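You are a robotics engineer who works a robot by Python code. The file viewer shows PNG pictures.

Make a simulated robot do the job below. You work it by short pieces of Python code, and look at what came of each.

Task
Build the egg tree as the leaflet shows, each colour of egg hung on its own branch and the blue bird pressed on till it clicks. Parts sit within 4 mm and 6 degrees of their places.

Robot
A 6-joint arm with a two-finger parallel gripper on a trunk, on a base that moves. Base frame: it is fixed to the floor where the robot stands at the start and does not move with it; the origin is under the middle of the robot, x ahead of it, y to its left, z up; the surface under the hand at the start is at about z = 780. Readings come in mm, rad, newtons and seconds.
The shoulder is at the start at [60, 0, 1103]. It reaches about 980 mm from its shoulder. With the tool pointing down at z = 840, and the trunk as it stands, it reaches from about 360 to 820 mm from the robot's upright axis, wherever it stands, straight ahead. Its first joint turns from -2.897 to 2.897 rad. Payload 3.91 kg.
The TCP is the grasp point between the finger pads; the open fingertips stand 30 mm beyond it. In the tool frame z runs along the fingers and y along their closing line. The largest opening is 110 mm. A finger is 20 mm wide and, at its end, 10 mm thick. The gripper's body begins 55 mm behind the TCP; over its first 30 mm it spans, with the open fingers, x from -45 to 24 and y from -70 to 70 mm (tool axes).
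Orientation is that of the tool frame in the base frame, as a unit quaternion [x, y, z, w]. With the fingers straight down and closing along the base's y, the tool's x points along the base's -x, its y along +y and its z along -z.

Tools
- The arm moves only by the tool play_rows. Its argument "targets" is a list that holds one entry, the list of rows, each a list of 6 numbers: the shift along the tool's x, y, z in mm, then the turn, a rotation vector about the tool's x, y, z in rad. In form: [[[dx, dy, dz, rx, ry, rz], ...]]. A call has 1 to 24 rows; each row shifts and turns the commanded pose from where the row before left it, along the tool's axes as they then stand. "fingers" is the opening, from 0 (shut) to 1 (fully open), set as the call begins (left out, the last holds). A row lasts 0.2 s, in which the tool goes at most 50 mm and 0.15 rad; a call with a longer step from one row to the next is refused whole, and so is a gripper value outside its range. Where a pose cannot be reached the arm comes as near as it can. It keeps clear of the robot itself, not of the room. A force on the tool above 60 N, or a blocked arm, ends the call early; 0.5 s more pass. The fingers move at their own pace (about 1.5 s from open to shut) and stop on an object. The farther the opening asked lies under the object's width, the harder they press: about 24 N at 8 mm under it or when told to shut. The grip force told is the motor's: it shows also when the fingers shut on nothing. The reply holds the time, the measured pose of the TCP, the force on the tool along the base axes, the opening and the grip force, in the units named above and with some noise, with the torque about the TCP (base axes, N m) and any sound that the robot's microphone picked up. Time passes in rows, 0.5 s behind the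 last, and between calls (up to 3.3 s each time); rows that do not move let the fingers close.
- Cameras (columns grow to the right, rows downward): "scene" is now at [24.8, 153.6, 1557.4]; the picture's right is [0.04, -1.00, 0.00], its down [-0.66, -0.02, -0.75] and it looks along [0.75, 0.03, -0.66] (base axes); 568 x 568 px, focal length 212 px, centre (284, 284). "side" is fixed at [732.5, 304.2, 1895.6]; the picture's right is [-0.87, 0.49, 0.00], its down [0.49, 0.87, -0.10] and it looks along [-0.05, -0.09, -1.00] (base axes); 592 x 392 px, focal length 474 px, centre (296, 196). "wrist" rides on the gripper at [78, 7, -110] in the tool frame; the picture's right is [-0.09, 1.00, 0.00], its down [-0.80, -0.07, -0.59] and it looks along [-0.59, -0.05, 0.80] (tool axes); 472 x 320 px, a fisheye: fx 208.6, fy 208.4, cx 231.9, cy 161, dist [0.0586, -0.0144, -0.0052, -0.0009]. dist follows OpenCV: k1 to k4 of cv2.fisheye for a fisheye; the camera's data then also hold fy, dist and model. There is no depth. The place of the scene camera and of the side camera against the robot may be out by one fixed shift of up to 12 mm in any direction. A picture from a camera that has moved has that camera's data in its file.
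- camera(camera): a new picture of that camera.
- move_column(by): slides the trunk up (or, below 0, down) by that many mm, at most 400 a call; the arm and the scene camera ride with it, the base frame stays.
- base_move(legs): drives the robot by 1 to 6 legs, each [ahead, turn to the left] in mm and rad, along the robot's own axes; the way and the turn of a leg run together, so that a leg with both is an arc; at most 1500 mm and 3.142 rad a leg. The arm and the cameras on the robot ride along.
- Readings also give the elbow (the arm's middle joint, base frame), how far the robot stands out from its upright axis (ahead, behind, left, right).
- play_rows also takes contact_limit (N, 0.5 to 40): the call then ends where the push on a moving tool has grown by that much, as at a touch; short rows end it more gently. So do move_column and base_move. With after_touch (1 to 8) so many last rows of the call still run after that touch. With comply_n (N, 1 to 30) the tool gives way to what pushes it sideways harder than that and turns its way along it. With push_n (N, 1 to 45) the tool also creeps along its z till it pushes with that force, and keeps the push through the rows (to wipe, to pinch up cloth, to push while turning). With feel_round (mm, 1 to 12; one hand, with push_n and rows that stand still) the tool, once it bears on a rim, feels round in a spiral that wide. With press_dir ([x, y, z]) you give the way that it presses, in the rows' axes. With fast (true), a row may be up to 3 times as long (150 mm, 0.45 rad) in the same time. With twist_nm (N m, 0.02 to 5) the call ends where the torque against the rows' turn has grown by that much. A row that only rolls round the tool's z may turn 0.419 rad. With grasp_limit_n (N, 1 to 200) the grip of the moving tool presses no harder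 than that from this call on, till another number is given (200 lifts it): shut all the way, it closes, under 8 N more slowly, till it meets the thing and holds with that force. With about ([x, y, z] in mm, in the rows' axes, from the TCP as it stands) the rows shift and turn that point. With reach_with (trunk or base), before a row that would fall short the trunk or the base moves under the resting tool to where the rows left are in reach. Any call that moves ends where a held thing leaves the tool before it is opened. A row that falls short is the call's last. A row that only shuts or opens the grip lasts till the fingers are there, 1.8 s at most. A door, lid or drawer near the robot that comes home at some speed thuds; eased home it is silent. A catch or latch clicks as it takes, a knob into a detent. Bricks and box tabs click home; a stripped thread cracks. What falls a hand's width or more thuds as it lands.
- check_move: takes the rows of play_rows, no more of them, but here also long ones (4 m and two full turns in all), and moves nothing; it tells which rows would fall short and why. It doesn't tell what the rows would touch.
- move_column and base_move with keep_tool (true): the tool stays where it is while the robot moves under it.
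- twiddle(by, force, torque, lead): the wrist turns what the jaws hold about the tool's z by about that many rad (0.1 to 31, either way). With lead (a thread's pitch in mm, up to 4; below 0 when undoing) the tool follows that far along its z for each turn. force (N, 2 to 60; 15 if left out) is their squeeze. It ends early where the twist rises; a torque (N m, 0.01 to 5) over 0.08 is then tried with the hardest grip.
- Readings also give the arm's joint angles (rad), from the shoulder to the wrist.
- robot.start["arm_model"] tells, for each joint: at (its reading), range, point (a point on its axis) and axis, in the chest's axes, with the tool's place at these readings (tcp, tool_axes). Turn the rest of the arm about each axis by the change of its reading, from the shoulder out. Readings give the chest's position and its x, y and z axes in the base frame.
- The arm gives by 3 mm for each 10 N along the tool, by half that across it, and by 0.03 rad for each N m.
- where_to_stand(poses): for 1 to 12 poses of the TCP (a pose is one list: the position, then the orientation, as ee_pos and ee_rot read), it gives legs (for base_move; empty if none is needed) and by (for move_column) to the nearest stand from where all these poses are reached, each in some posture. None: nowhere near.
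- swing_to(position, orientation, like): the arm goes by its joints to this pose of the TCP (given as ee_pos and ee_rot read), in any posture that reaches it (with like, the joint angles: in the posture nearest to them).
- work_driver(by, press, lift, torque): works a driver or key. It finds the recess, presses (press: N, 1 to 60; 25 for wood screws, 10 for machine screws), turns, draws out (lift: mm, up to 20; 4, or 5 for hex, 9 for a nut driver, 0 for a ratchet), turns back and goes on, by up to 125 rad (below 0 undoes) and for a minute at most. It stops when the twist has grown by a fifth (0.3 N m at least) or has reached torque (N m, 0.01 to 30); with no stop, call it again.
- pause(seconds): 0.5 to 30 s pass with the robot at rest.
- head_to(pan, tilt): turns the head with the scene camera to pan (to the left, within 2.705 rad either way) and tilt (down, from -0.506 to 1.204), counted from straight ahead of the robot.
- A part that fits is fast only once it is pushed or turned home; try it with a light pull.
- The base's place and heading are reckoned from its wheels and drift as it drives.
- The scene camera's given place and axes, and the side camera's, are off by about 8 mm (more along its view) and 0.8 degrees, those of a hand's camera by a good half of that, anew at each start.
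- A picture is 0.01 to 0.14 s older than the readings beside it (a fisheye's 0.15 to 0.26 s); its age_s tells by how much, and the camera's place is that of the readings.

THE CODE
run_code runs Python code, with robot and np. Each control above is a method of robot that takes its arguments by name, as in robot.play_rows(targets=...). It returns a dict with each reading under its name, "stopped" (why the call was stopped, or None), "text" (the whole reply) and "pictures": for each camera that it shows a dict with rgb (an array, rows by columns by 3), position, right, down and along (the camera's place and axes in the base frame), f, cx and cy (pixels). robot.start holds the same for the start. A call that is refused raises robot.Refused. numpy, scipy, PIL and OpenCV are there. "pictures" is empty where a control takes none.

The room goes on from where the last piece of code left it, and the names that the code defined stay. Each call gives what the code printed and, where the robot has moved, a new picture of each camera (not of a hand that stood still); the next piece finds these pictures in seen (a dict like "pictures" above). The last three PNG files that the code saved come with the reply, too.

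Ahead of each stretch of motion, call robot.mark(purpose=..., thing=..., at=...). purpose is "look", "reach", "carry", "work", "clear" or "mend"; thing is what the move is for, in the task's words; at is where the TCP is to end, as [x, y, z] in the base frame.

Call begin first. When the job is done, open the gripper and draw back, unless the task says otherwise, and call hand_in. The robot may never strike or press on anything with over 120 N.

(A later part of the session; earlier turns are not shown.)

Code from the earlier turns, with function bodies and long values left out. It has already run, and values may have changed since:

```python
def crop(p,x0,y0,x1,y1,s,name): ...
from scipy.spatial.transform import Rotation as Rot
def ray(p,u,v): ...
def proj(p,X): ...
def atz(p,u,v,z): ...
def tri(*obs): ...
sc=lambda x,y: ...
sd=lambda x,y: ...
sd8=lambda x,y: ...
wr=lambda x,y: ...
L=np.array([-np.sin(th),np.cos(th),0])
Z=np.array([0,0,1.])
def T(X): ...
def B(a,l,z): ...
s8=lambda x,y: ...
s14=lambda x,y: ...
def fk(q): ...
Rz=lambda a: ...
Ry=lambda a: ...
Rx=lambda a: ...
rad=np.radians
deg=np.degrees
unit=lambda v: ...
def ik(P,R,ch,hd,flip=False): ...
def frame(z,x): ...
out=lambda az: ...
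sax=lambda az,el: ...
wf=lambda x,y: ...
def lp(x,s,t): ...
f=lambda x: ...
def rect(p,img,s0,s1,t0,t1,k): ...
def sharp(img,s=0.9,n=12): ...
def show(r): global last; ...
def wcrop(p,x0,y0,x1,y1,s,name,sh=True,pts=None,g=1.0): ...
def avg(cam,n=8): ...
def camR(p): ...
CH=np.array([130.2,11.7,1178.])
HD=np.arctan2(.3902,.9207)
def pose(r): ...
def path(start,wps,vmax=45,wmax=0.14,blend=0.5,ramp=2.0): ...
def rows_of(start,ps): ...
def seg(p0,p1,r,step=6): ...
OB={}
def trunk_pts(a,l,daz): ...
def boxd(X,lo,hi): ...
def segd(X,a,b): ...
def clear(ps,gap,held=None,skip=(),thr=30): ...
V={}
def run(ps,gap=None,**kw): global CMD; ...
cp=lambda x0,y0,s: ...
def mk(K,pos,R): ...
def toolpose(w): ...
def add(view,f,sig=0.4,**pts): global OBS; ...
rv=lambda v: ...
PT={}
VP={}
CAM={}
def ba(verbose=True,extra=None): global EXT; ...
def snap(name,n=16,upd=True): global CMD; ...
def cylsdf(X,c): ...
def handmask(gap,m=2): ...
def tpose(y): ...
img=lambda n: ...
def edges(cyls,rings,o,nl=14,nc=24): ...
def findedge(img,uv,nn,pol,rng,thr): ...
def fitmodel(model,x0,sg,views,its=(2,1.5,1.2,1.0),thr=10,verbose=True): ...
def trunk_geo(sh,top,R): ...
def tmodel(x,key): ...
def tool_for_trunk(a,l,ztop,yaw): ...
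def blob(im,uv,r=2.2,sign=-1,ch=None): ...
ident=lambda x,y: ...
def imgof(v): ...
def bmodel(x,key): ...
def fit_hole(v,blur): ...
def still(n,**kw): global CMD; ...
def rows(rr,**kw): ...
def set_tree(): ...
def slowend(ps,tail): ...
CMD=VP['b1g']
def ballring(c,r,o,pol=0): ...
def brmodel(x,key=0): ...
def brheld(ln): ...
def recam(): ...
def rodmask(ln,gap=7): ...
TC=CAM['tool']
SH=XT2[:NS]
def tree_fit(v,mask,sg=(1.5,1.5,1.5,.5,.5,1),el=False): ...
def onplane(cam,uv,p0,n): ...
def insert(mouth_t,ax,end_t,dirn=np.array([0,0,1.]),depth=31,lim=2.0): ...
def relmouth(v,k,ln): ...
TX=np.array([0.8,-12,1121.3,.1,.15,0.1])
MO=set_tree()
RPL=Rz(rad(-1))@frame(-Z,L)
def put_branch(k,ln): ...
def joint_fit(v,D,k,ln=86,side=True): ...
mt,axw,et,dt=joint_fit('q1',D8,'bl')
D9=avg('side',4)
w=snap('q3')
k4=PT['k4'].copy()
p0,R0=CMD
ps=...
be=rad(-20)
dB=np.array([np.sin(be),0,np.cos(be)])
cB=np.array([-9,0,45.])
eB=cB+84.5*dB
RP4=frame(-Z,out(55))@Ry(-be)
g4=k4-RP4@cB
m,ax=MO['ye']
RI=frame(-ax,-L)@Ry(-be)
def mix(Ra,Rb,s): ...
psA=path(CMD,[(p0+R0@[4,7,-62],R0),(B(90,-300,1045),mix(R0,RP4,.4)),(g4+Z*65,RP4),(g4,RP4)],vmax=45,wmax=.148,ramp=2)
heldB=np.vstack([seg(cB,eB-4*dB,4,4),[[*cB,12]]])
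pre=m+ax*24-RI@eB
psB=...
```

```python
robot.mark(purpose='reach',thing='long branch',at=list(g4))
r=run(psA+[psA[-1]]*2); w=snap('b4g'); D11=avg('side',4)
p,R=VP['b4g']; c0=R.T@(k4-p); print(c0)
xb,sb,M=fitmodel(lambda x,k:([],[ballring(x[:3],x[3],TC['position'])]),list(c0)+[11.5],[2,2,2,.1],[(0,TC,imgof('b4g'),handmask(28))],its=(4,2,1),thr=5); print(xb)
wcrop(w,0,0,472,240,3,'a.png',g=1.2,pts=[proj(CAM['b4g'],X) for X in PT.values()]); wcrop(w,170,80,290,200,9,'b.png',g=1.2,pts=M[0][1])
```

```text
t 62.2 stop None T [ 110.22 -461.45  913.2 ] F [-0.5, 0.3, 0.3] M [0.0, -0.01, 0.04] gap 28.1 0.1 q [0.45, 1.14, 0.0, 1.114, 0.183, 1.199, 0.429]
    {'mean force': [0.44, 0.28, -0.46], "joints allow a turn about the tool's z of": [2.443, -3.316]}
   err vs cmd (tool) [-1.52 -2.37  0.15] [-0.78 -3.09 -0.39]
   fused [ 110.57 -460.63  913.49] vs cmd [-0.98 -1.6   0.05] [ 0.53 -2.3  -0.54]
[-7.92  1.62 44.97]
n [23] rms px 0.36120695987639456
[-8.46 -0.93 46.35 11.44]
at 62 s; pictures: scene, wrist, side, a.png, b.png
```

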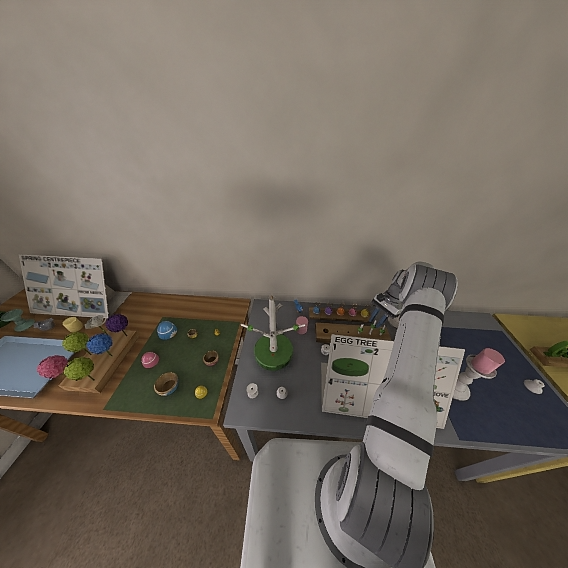

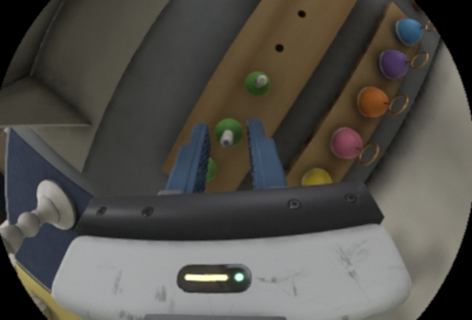

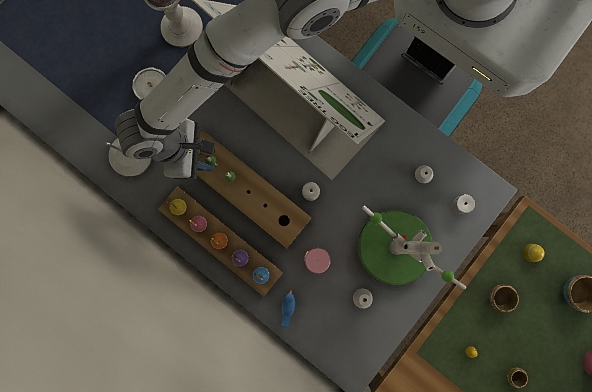

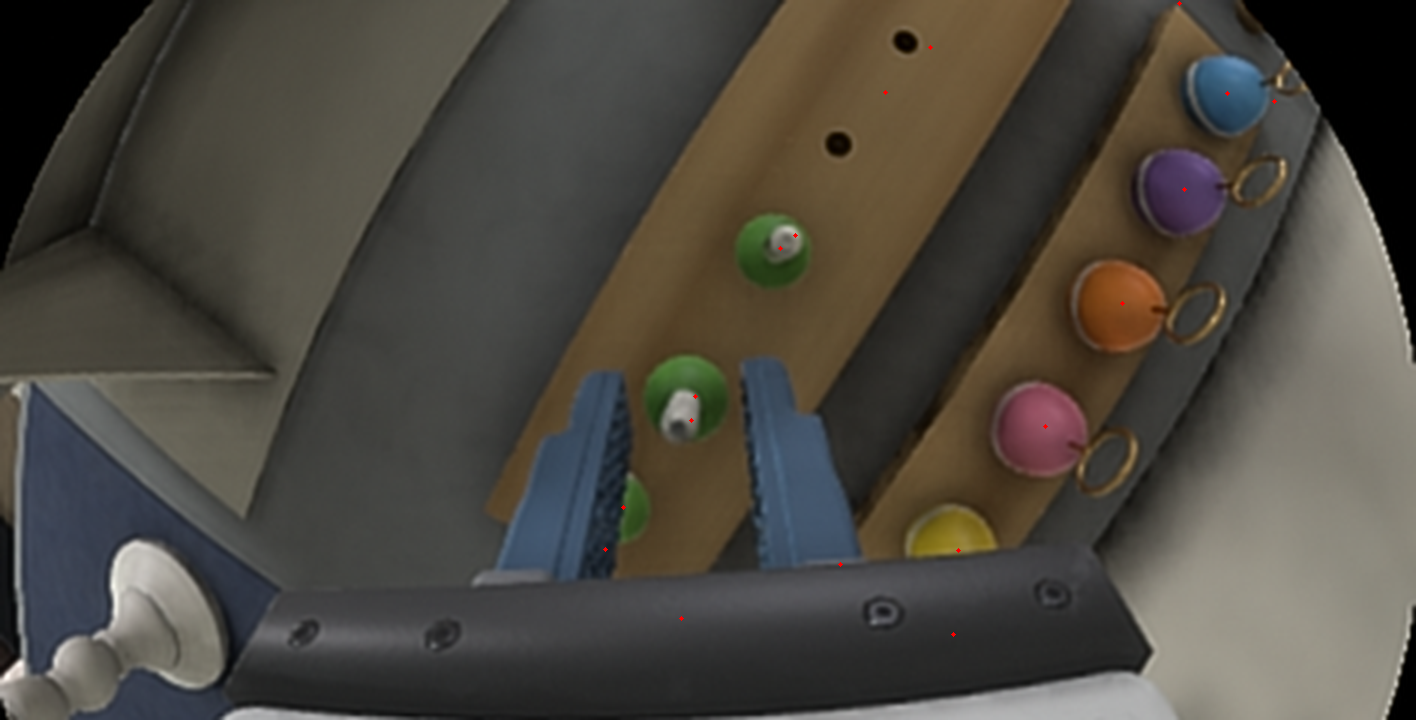

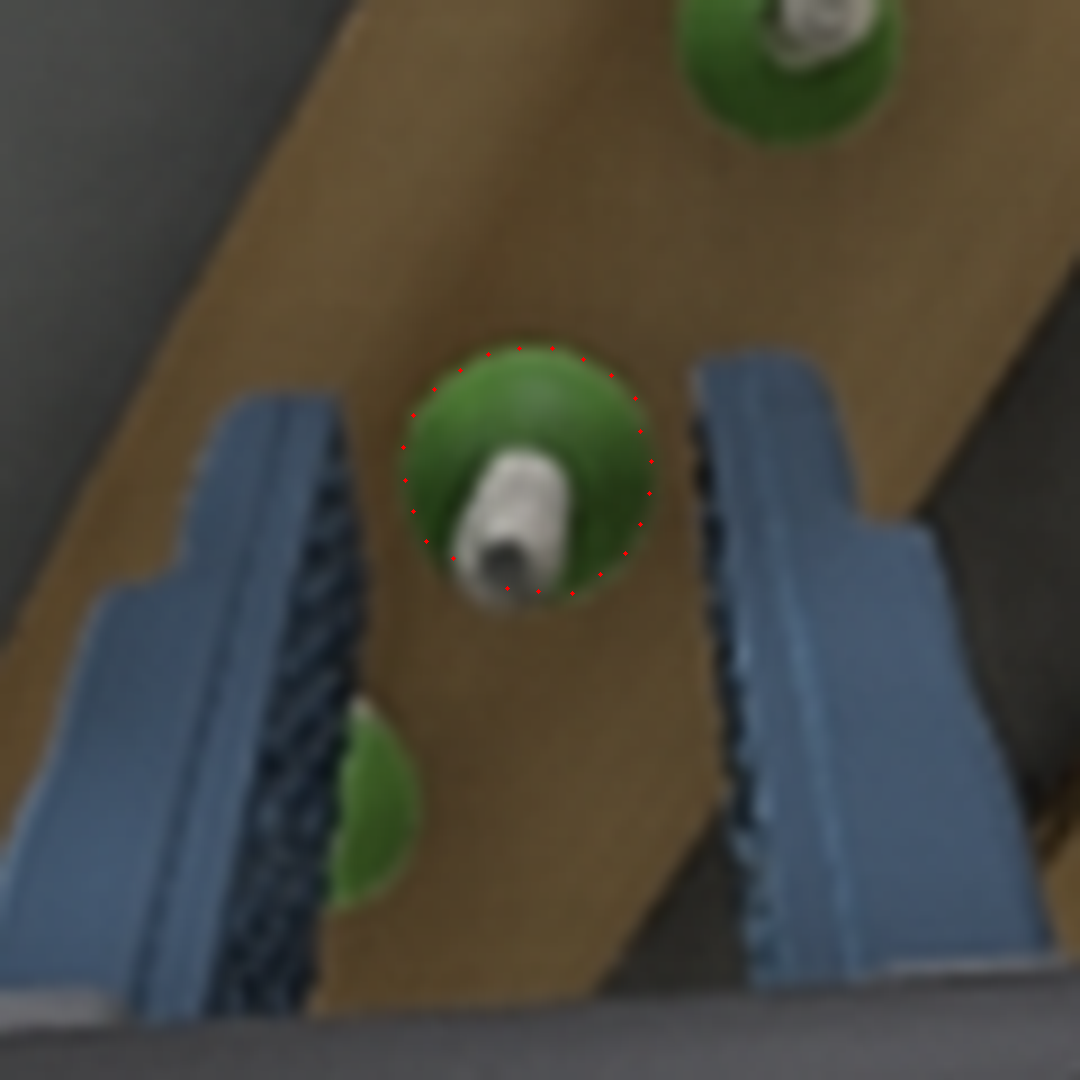

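```python
p,R=CMD
r=run([(p+R@[0,-1.0,0],R)],20)
r=run([CMD],0); w=snap('b4c'); p,R=CMD
xb,sb,M=fitmodel(lambda x,k:([],[ballring(x[:3],11.45,TC['position'])]),[-8.5,0,46.3],[2,1,1],[(0,TC,imgof('b4c'),handmask(7,1))],its=(2,1),thr=5); print(xb,R.T@-Z)
wcrop(w,190,90,270,170,12,'b.png',g=1.4,pts=M[0][1])
dB=R.T@-Z; dB[1]=0; cB=np.array([-8.5,0,46.3]); eB=cB+84.5*dB; OB.pop('b4',None)
m,ax=MO['ye']; RI=frame(-ax,-L)@Ry(-np.arctan2(dB[0],dB[2])); pre=m+ax*24-RI@eB
psB=path(CMD,[(p+Z*90,R),(B(70,-240,1130),mix(R,RI,.3)),(B(-90,-125,1125),mix(R,RI,.65)),(pre+ax*14-L*8,RI),(pre,RI)],vmax=48,wmax=.148,ramp=2); clear(psB,7,heldB,thr=60)
```

```text
t 63.0 stop None T [ 111.18 -461.2   913.3 ] F [-0.5, 0.0, 0.0] M [-0.02, -0.01, 0.0] gap 19.8 0.1 q [0.45, 1.136, 0.0, 1.117, 0.183, 1.197, 0.429]
    {"joints allow a turn about the tool's z of": [2.443, -3.316]}
   err vs cmd (tool) [-0.83  1.17 -0.1 ] [-1.31 -0.79  0.16]
t 63.8 stop None T [ 111.37 -461.27  913.  ] F [-0.1, -1.0, 0.4] M [-0.01, -0.04, 0.02] gap 6.3 24.0 q [0.45, 1.138, 0.0, 1.115, 0.183, 1.199, 0.429]
    {'mean force': [-0.07, 0.0, 0.19], "joints allow a turn about the tool's z of": [2.443, -3.316]}
   err vs cmd (tool) [-1.09  1.28  0.12] [-1.31 -0.79  0.16]
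   fused [ 110.89 -460.63  913.62] vs cmd [-0.12  1.26 -0.19] [ 0.02 -0.19  0.03]
n [3] rms px 0.10908064879476682
[-8.97  0.3  46.53] [-0.34  0.    0.94]
rows 23 near: {('table', 'held'): (17, 0), ('b3', 'finger'): (39, 0), ('b3', 'held'): (27, 3), ('b5', 'finger'): (37, 0), ('b5', 'held'): (32, 0), ('rack', 'held'): (-2, 0), ('Bbl', 'held'): (37, 16), ('trunk', 'held'): (19, 22)}
  joint margin [1.77 0.94 0.07 1.33 0.73 1.84] max step [0.1  0.1  0.11 0.11 0.06 0.08] min q5 0.88
at 64 s; pictures: scene, wrist, side, b.png
```

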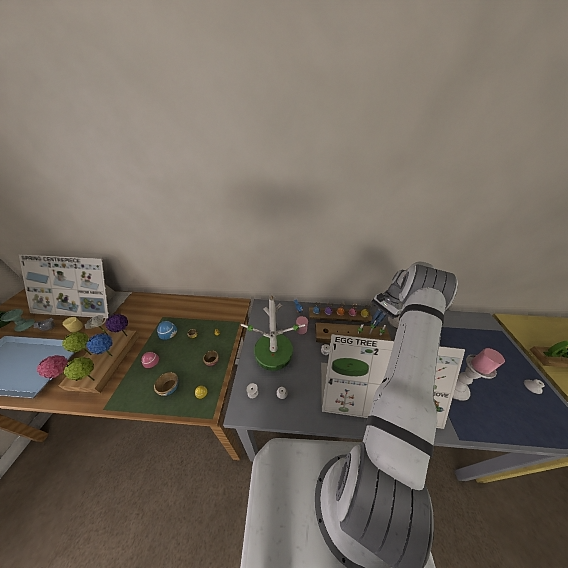

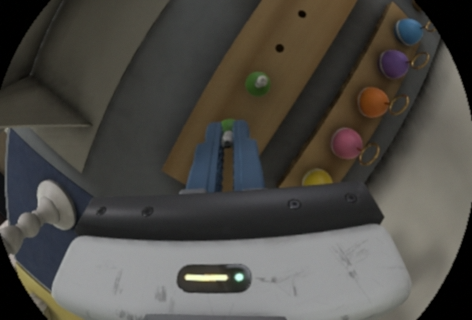

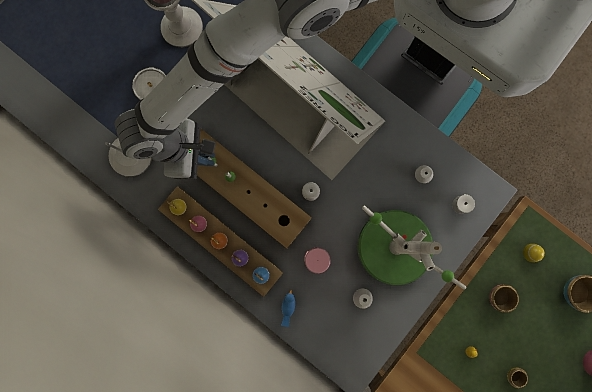

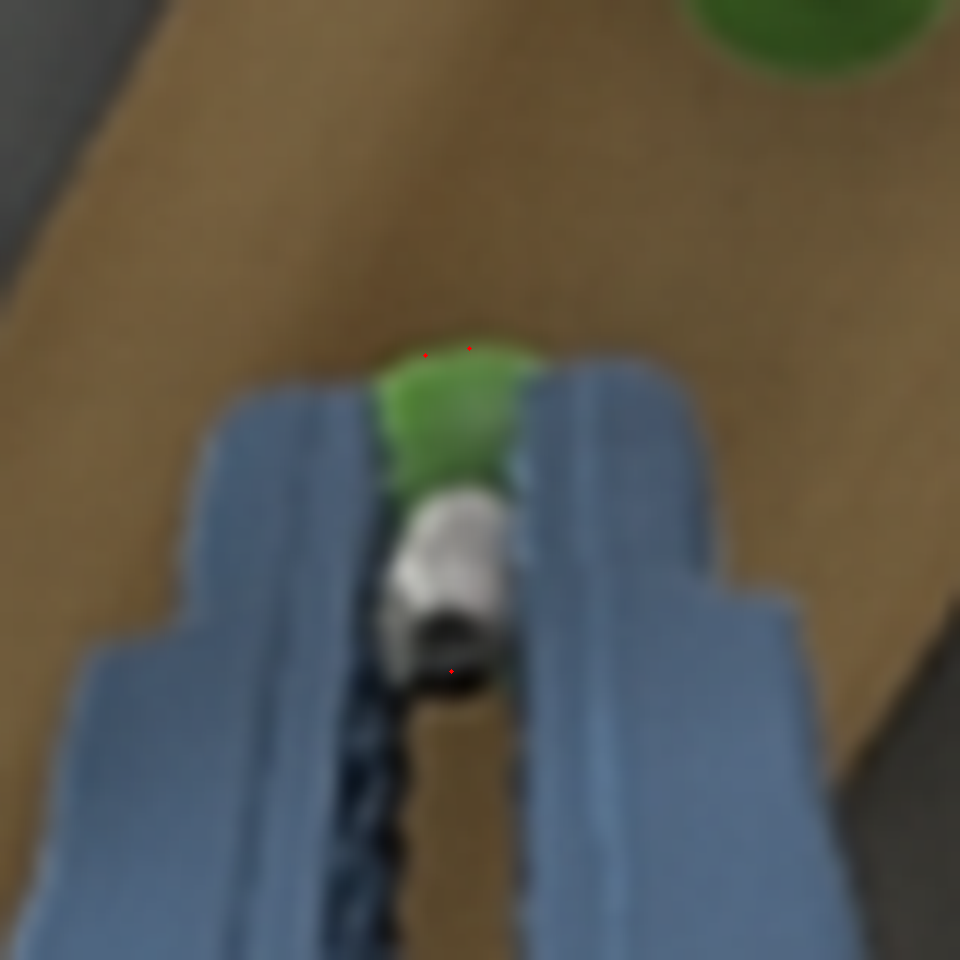

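```python
robot.mark(purpose='carry',thing='long branch',at=list(m-ax*24-RI@eB))
r=run(psB+[psB[-1]]); w=snap('y1'); S8=avg('scene',4); D8=avg('side',4)
hm=handmask(7); bq=proj(TC,cB); ymask=lambda uv:hm(uv)&(np.linalg.norm(uv-bq,axis=1)>17)
x,M=tree_fit('y1',ymask,el=True)
p,R=VP['y1']; m,ax=trunk_geo(SH,*tpose(x))[2]['ye']; print('mouth in tool',R.T@(m-p),R.T@ax,eB+24*dB)
wcrop(w,0,0,472,240,3,'a.png',g=1.2,pts=proj(CAM['y1'],edges(*trunk_geo(SH,*tpose(x))[:2],CAM['y1']['position'])[0][M[0][0]])); wcrop(w,190,90,270,170,12,'b.png',g=1.2,pts=proj(CAM['y1'],m)); wcrop(D8,390,170,500,280,10,'c.png',pts=proj(CAM['side'],np.array([p+R@cB,p+R@eB])))
```

```text
t 68.8 stop None T [-166.37   -5.12 1045.7 ] F [-0.1, 0.1, 0.3] M [0.03, 0.0, -0.03] gap 6.3 23.5 q [-1.093, 0.503, 0.0, 2.473, -1.529, 1.028, 1.157]
    {"joints allow a turn about the tool's z of": [1.745, -4.189]}
   err vs cmd (tool) [ 0.78 -0.46 -0.12] [-2.8   1.48 -0.76]
   fused [-167.5    -5.13 1045.88] vs cmd [ 1.14  0.01 -1.1 ] [-4.17  0.57 -2.25]
n [200] rms px 0.3610740545225482
[   1.01   -9.53 1120.79   -0.18    0.02   -1.11   -2.79] [0.77 0.11 0.1  0.03 0.17 0.35 0.53]
mouth in tool [-49.17  -0.56 149.35] [ 0.32  0.01 -0.95] [-45.36   0.   148.35]
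at 69 s; pictures: scene, wrist, side, a.png, b.png, c.png
```

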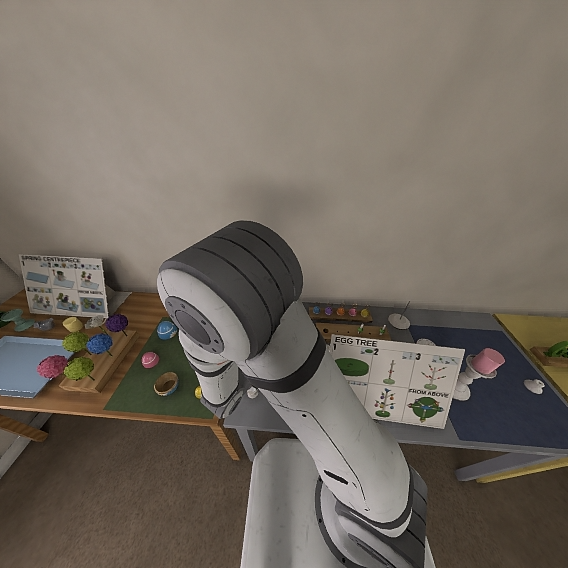

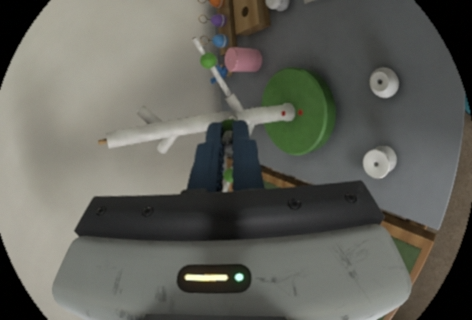

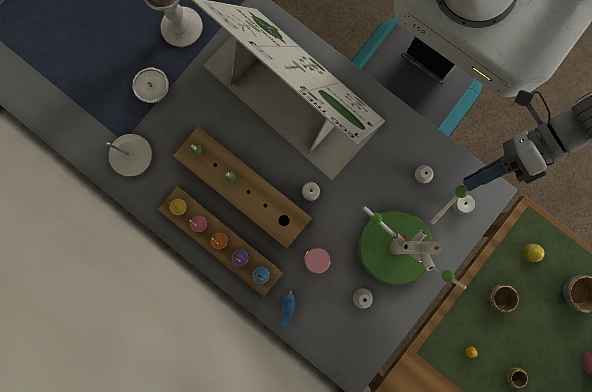

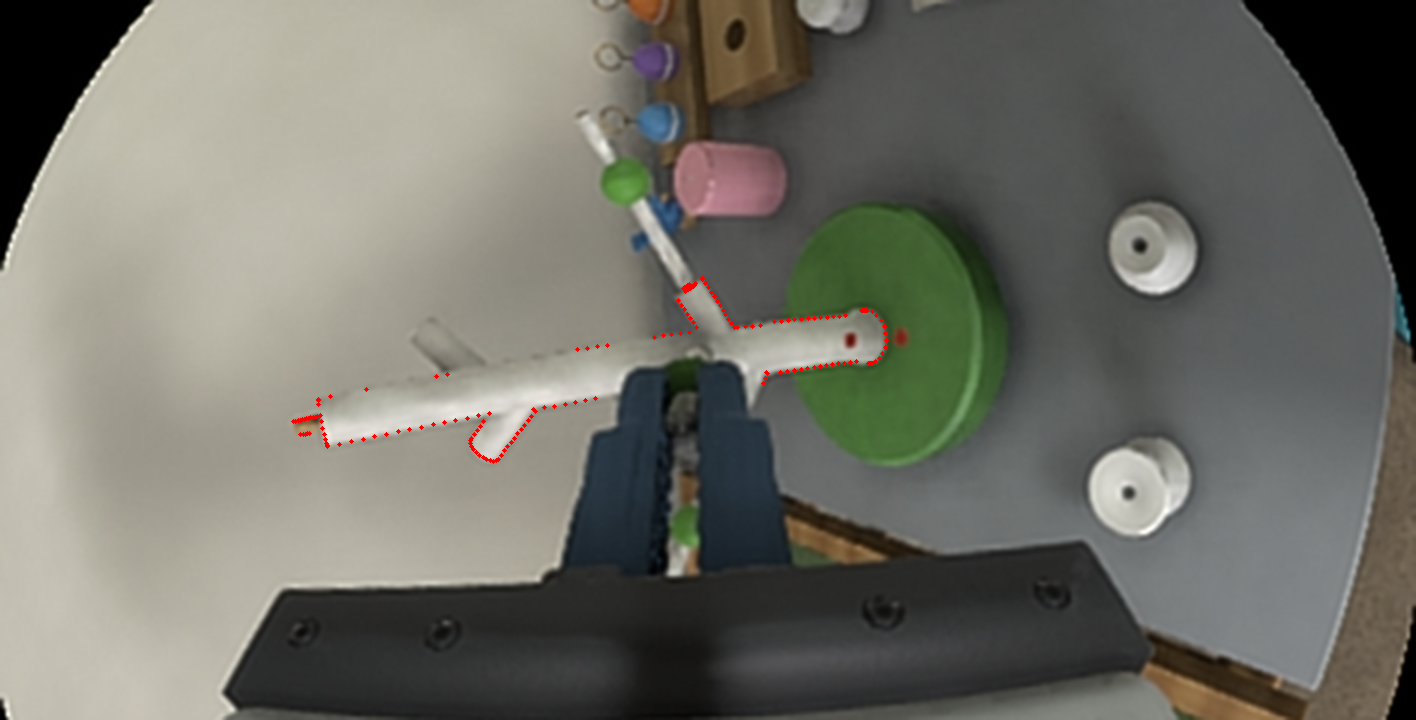

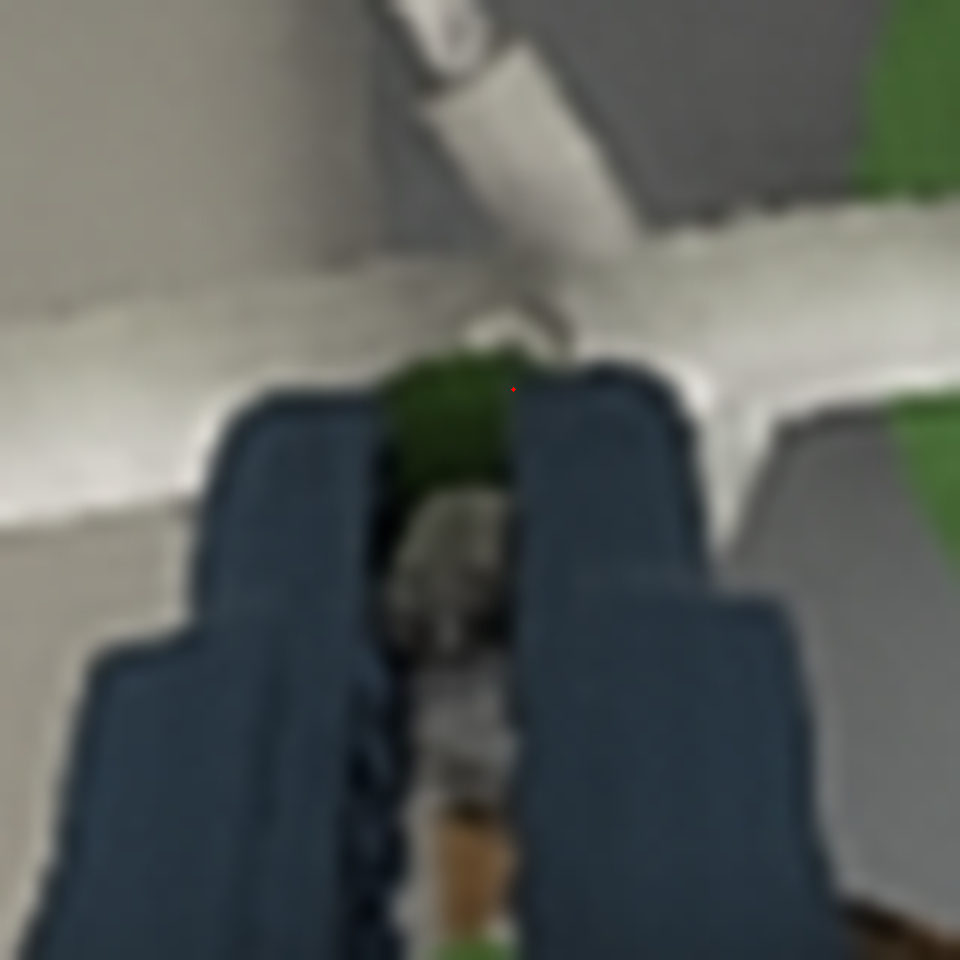

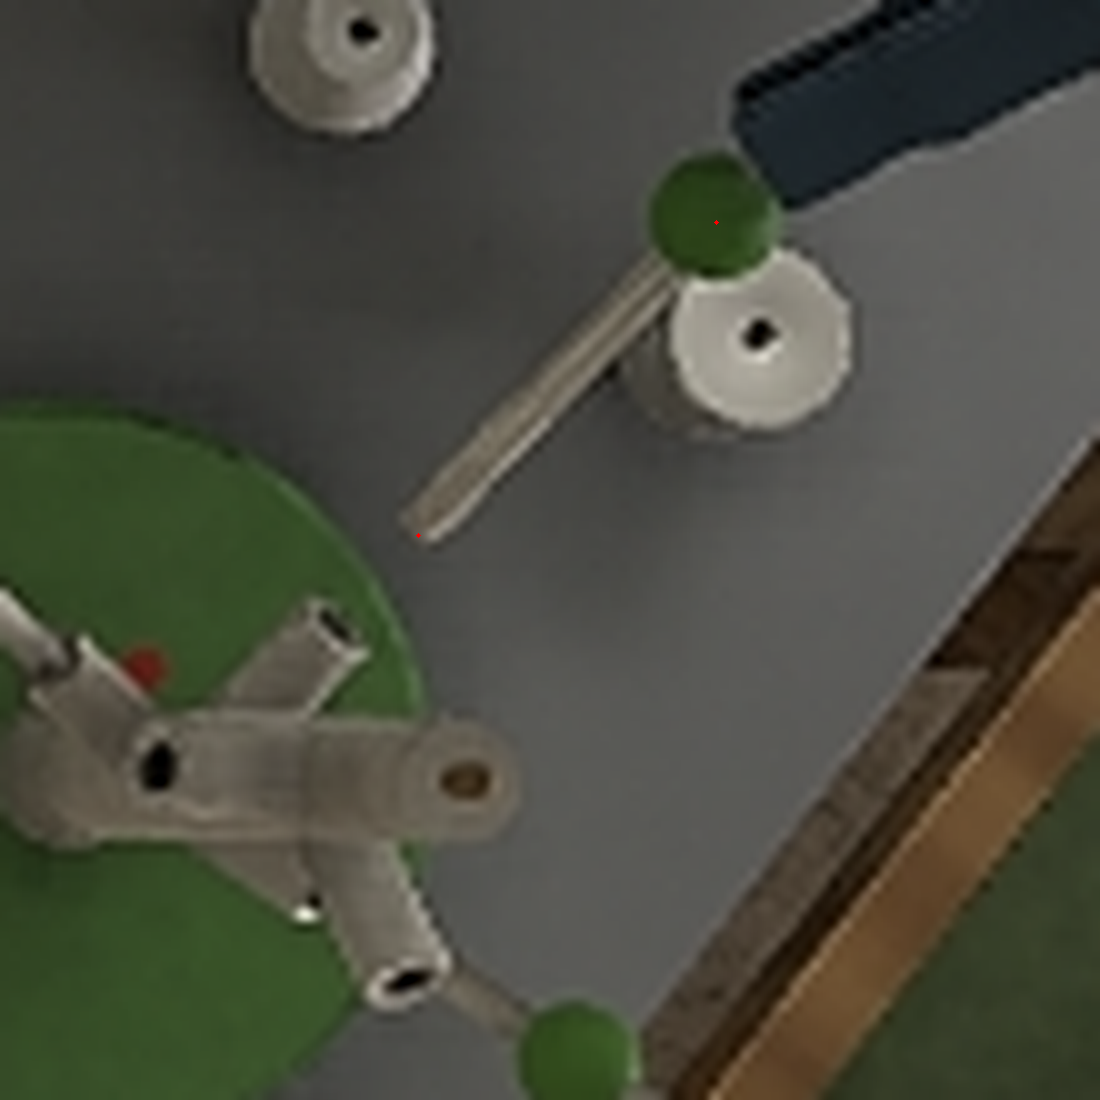

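```python
SH[5:7]=32
def joint_fit(v,D,k,c0,ang0,ln,mask,side=True,sgr=(1,.5,2,1,.7,1)):
    p,R=VP[v]; TC=CAM['tool']; SC=CAM['side']
    def geo(x):
        pt=p+R@x[6:9]; Rt=R@rv(x[9:12]/1000); top,Rr=tpose(x[:6]); c=x[12:15]; d=unit([np.tan(rad(x[15])),np.tan(rad(x[16])),1])
        return pt,Rt,top,Rr,c,d
    def mdl(x,key):
        pt,Rt,top,Rr,c,d=geo(x)
        if key==0: top=Rt.T@(top-pt); Rr=Rt.T@Rr; o=TC['position']
        else: c=pt+Rt@c; d=Rt@d; o=SC['position']
        cy,ri,mo=trunk_geo(SH,top,Rr)
        cy+=[(c+d*(30 if key==0 else 14),c+d*(x[17]-2),3.95)]*2+[(c+d*(x[17]-3),c+d*x[17],3.3,9),(c-d*9,c+d*9,9,9)]
        ri+=[ballring(c,11.4,o)]*2+[(c+d*(x[17]-1),d,3.6,1 if key else 9)]+[(mo[k][0],mo[k][1],SH[1],1),(mo[k][0],mo[k][1],SH[2],-1)]*2
        return cy,ri
    x0=list(TX)+[0]*6+list(c0)+[ang0,0,ln]; sg=[2,2,1,.5,.5,1]+[3,3,3,10,10,10]+list(sgr)
    xw,_=tree_fit(v,mask); mw=trunk_geo(SH,*tpose(xw))[2][k][0]; dm=trunk_geo(SH,*tpose(TX))[2][k][0]-mw; x0[6:9]=R.T@dm; print('wrist-only mouth',R.T@(mw-p))
    x,sd_,M=fitmodel(mdl,x0,sg,[(0,TC,img(v),handmask(7,1))]+([(1,SC,D['all'][0],None)] if side else []),its=(2,1.5,1),thr=7)
    pt,Rt,top,Rr,c,d=geo(x); m,ax=trunk_geo(SH,top,Rr)[2][k]; mt=Rt.T@(m-pt); e=c+d*x[17]
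    print('tree',x[:6],'tool',x[6:12],'rod',x[12:],sd_[12:]); print('mouth',mt,'axis',deg(-Rt.T@ax)[:2],'end',e,'lateral',(mt-e)-d*((mt-e)@d),'gap',(mt-e)@d)
    wcrop(V[v],190,65,270,145,12,'a.png',g=1.2,pts=proj(TC,edges(*mdl(x,0),TC['position'])[0][M[0][0]]))
    if side:
        u,v_=proj(SC,m+ax*40).astype(int); wcrop(D,u-40,v_-40,u+40,v_+40,12,'b.png',pts=proj(SC,edges(*mdl(x,1),SC['position'])[0][M[1][0]]))
    return mt,R@Rt.T@ax,e,d
mt,axw,et,dt=joint_fit('y1',D8,'ye',[-9,0,46.4],-20,84.5,ymask,sgr=(.5,.3,1,1,.2,.7))
```

```text
n [199] rms px 0.35798711476547274
[   2.9    -9.31 1120.9    -0.22    0.36   -1.49   -0.  ] [0.66 0.1  0.09 0.03 0.15 0.33 0.01]
wrist-only mouth [-49.71  -1.35 149.8 ]
n [228, 582] rms px 0.32523694241742324
tree [   0.69  -12.24 1119.77    0.32    0.18   -0.4 ] tool [ 1.03  3.95 -0.77  4.75  2.24 15.71] rod [ -9.9   -0.11  47.54 -20.01  -0.02  85.01] [0.17 0.28 0.3  0.14 0.2  0.31]
mouth [-48.87  -1.84 150.5 ] axis [-19.33  -0.48] end [-38.99  -0.14 127.42] lateral [-1.3  -1.7  -0.47] gap 25.0678168114978
at 69 s; pictures: a.png, b.png
```

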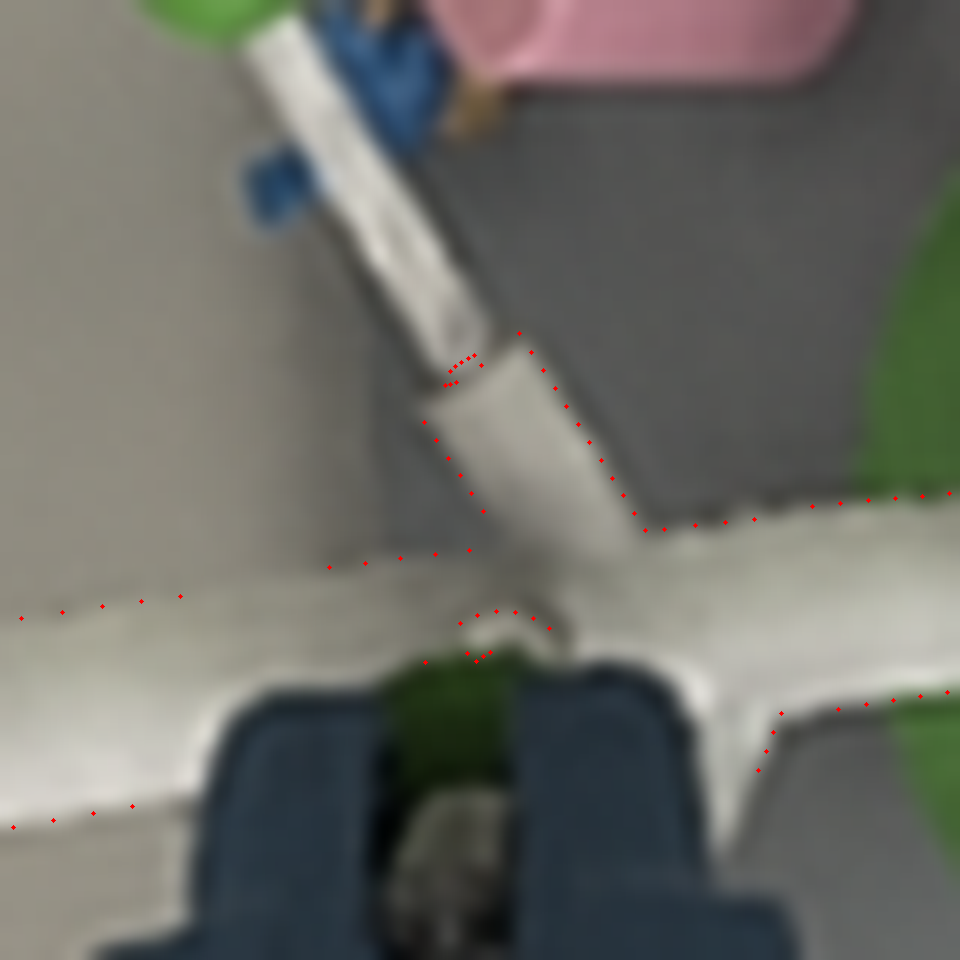

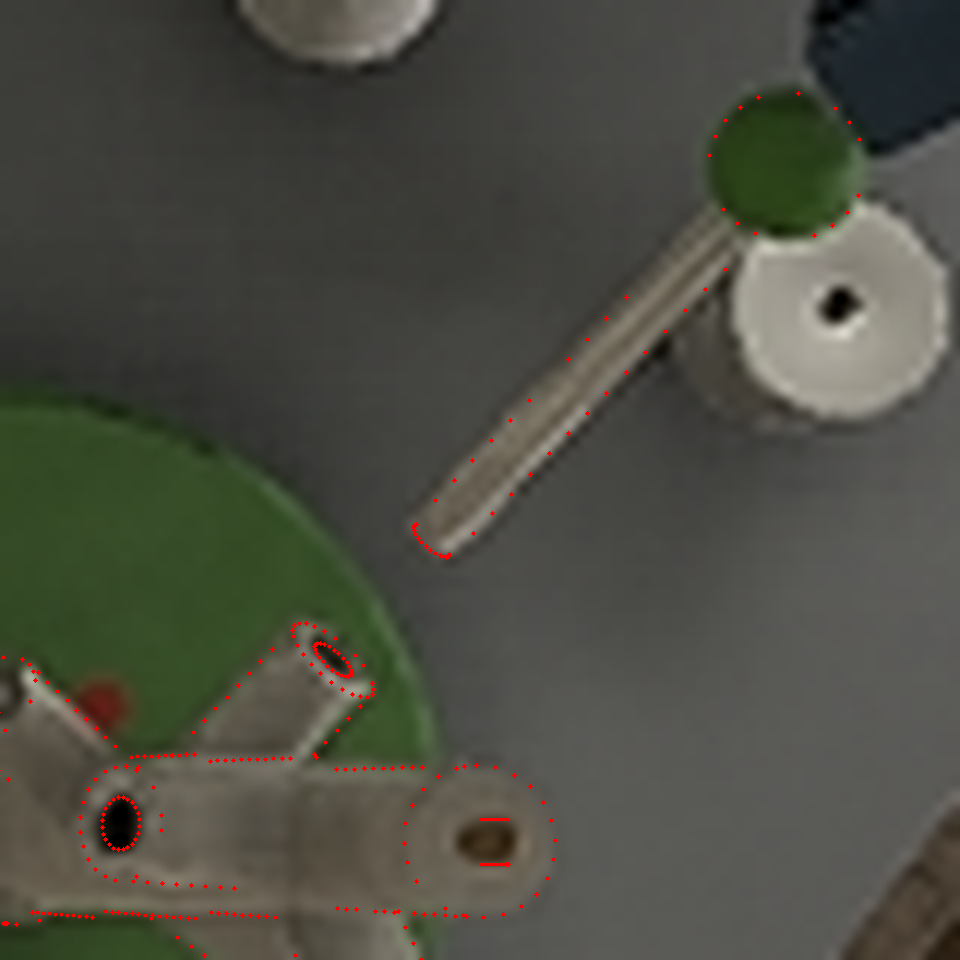

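```python
mt=et+25*dt+np.array([-1.7,-.4,-.6]); ax_=-CMD[1]@unit([np.tan(rad(-19.6)),np.tan(rad(-.8)),1])
mW,R2=insert(mt,ax_,et,dt,depth=29)
w=snap('y2'); D9=avg('side',4); x,M=tree_fit('y2',ymask); p,R=VP['y2']; m,ax=trunk_geo(SH,*tpose(x))[2]['ye']; print(R.T@(m-p),et-24*dt)
wcrop(w,100,20,360,200,5,'b.png',g=1.2); wcrop(D9,375,190,480,280,10,'c.png')
```

```text
t 71.8 stop stopped in row 12: the force on the tool changed by as much as was asked; the commanded pose now lies on the row's line, as far along as the tool got T [-142.87   -0.99 1030.  ] F [-0.7, -0.4, 0.4] M [0.05, -0.07, -0.01] gap 6.3 24.2 q [-1.037, 0.571, 0.0, 2.428, -1.606, 1.031, 1.196]
    {"joints allow a turn about the tool's z of": [1.745, -4.189], 'stopped in row 12': "the force on the tool changed by as much as was asked; the commanded pose now lies on the row's line, as far along as the tool got"}
end vs mouth (tool) [-3.51 -1.59  3.29]
   fused [-143.05   -1.19 1029.28] vs cmd [-13.69   0.48  26.48] [13.   -0.38  7.07]
n [136] rms px 0.3931974547374581
[   2.36  -12.83 1120.95    0.49    0.02    4.17   -0.  ] [0.85 0.16 0.15 0.04 0.18 0.11 0.01]
[-31.31  -0.1  125.57] [-30.78  -0.13 104.87]
at 72 s; pictures: scene, wrist, side, b.png, c.png
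```

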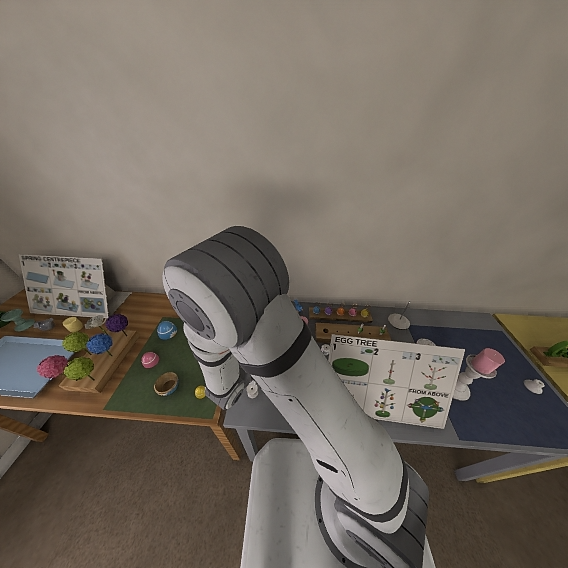

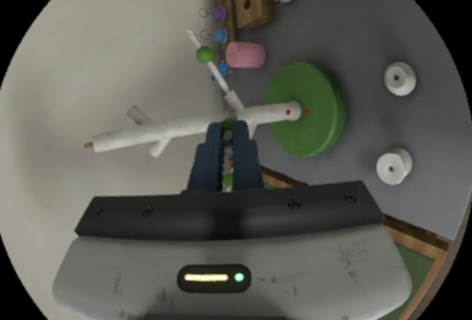

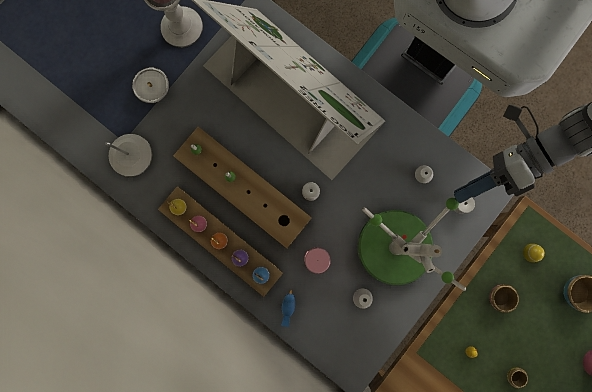

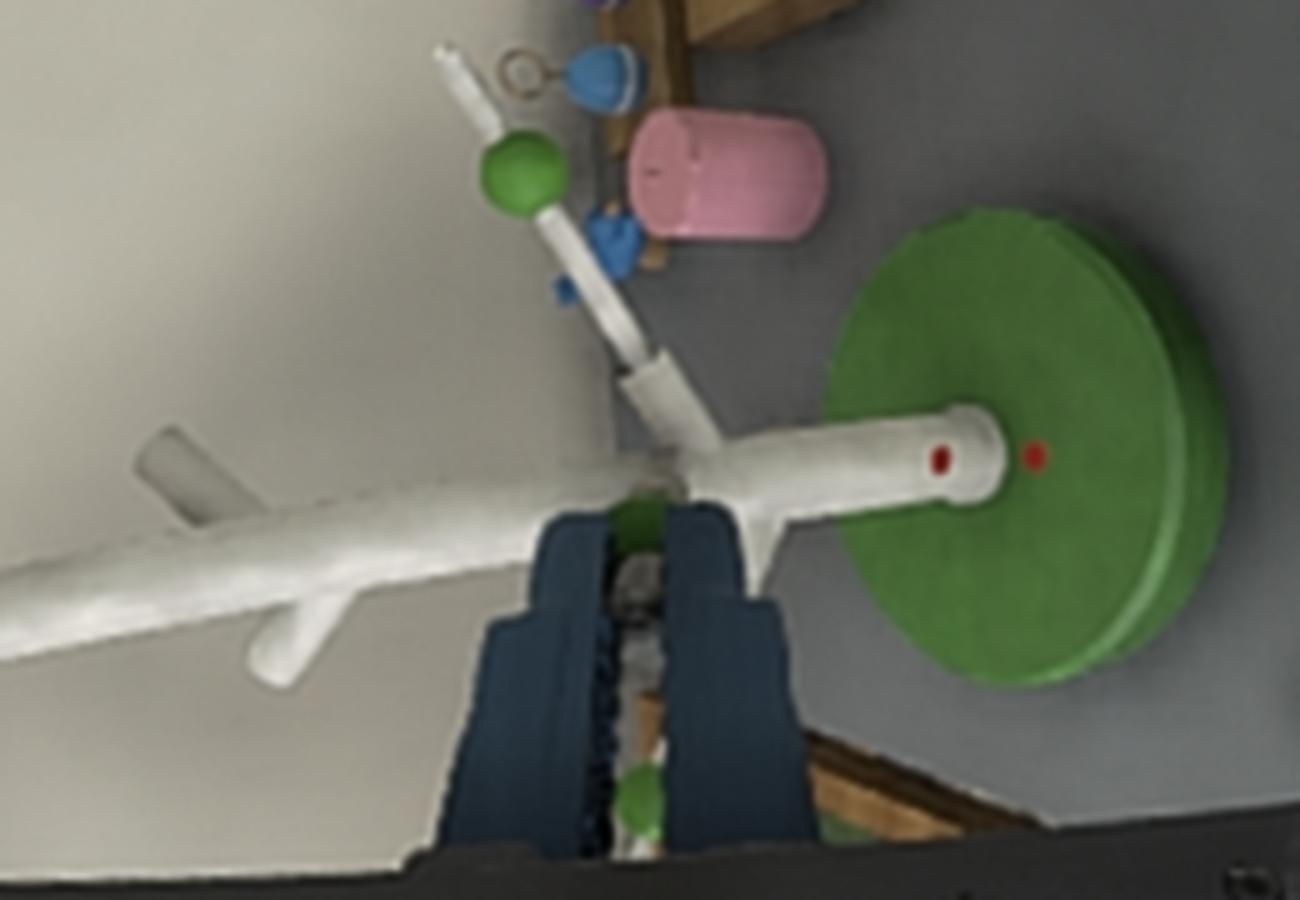

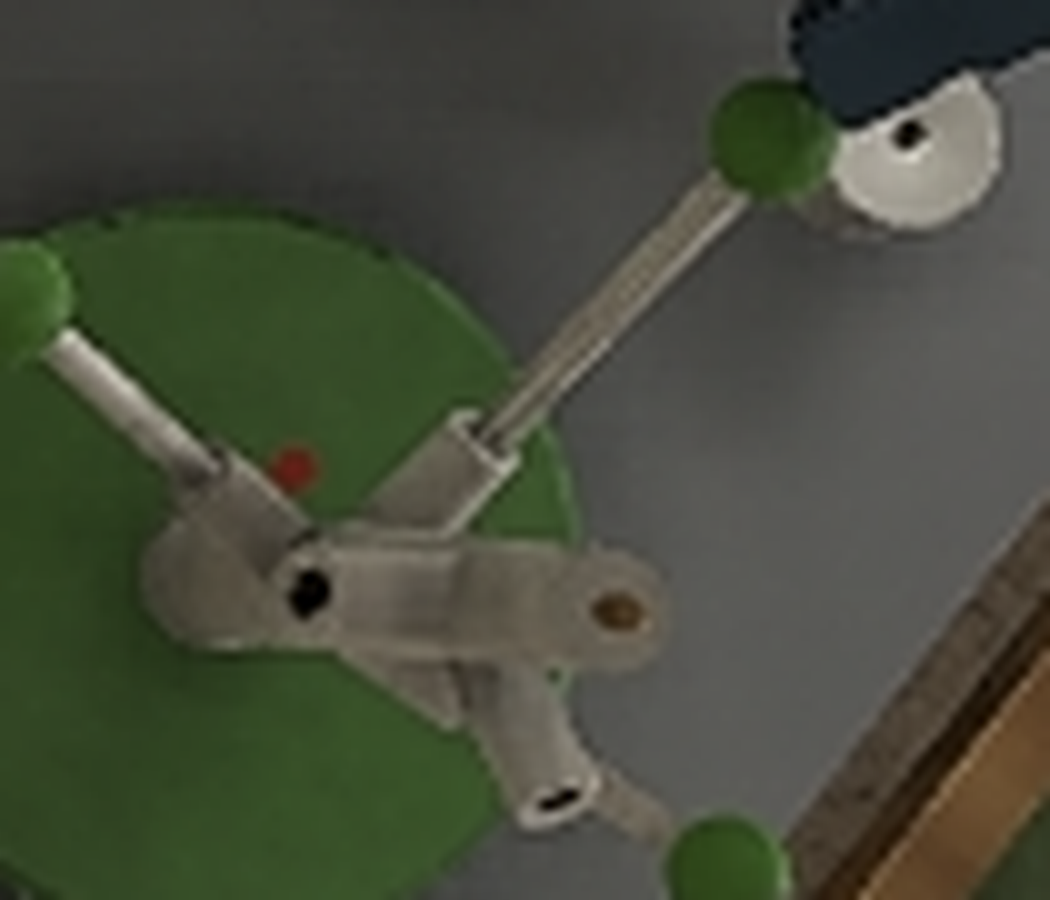

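```python
TX0=TX.copy()
xs,ss,_=fitmodel(lambda x,k:trunk_geo(SH,*tpose(x))[:2],TX+[4,3,0,-.5,.7,0],[4,4,.01,1,1,2],[(0,CAM['side'],D9['all'][0],None)],thr=5); print('side trunk',xs)
TX=xs.copy()
_tf=tree_fit
def tree_fit(v,mask,sg=(1.5,1.5,1.5,.5,.5,1),el=False,d0=None):
    def mdl(x,k):
        sh=SH.copy(); sh[5:7]+=x[6]; return trunk_geo(sh,*tpose(x[:6]))[:2]
    x0=TX.copy(); x0[:3]+=D0OFF if d0 is None else d0
    x,sd_,M=fitmodel(mdl,list(x0)+[0],list(sg)+[4 if el else .01],[(0,CAM[v],img(v),mask)],its=(3,2,1.5,1),thr=7); print(x,sd_)
    return x[:6],M
D0OFF=np.array([1,2.7,0.])
mt2,axw,et2,dt2=joint_fit('y2',D9,'ye',[-9.7,0,47.3],-20,85,ymask,sgr=(.5,.3,1,1,.2,.3))
wcrop(V['y2'],210,100,255,145,20,'c.png',g=1.3)
```

```text
n [399] rms px 0.31903854122870523
side trunk [   4.89   -9.79 1121.3    -0.23    0.82    0.36]
n [196] rms px 0.31450598661692675
[   6.43   -6.9  1121.81   -0.69    1.05   -1.83   -0.  ] [0.47 0.08 0.08 0.02 0.12 0.29 0.01]
wrist-only mouth [-37.42  -2.   123.49]
n [214, 548] rms px 0.32695933381863845
tree [   4.95   -9.82 1121.41   -0.24    0.83    0.4 ] tool [ 2.47  1.41  0.26  2.35 -5.96  6.73] rod [ -9.05   0.11  45.95 -20.33  -0.    85.  ] [0.19 0.3  0.27 0.16 0.2  0.3 ]
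mouth [-36.12  -1.95 124.08] axis [-19.21   0.7 ] end [-38.58   0.1  125.66] lateral [ 1.65 -2.05  0.61] gap -2.3355023822978933
at 72 s; pictures: a.png, b.png, c.png
```

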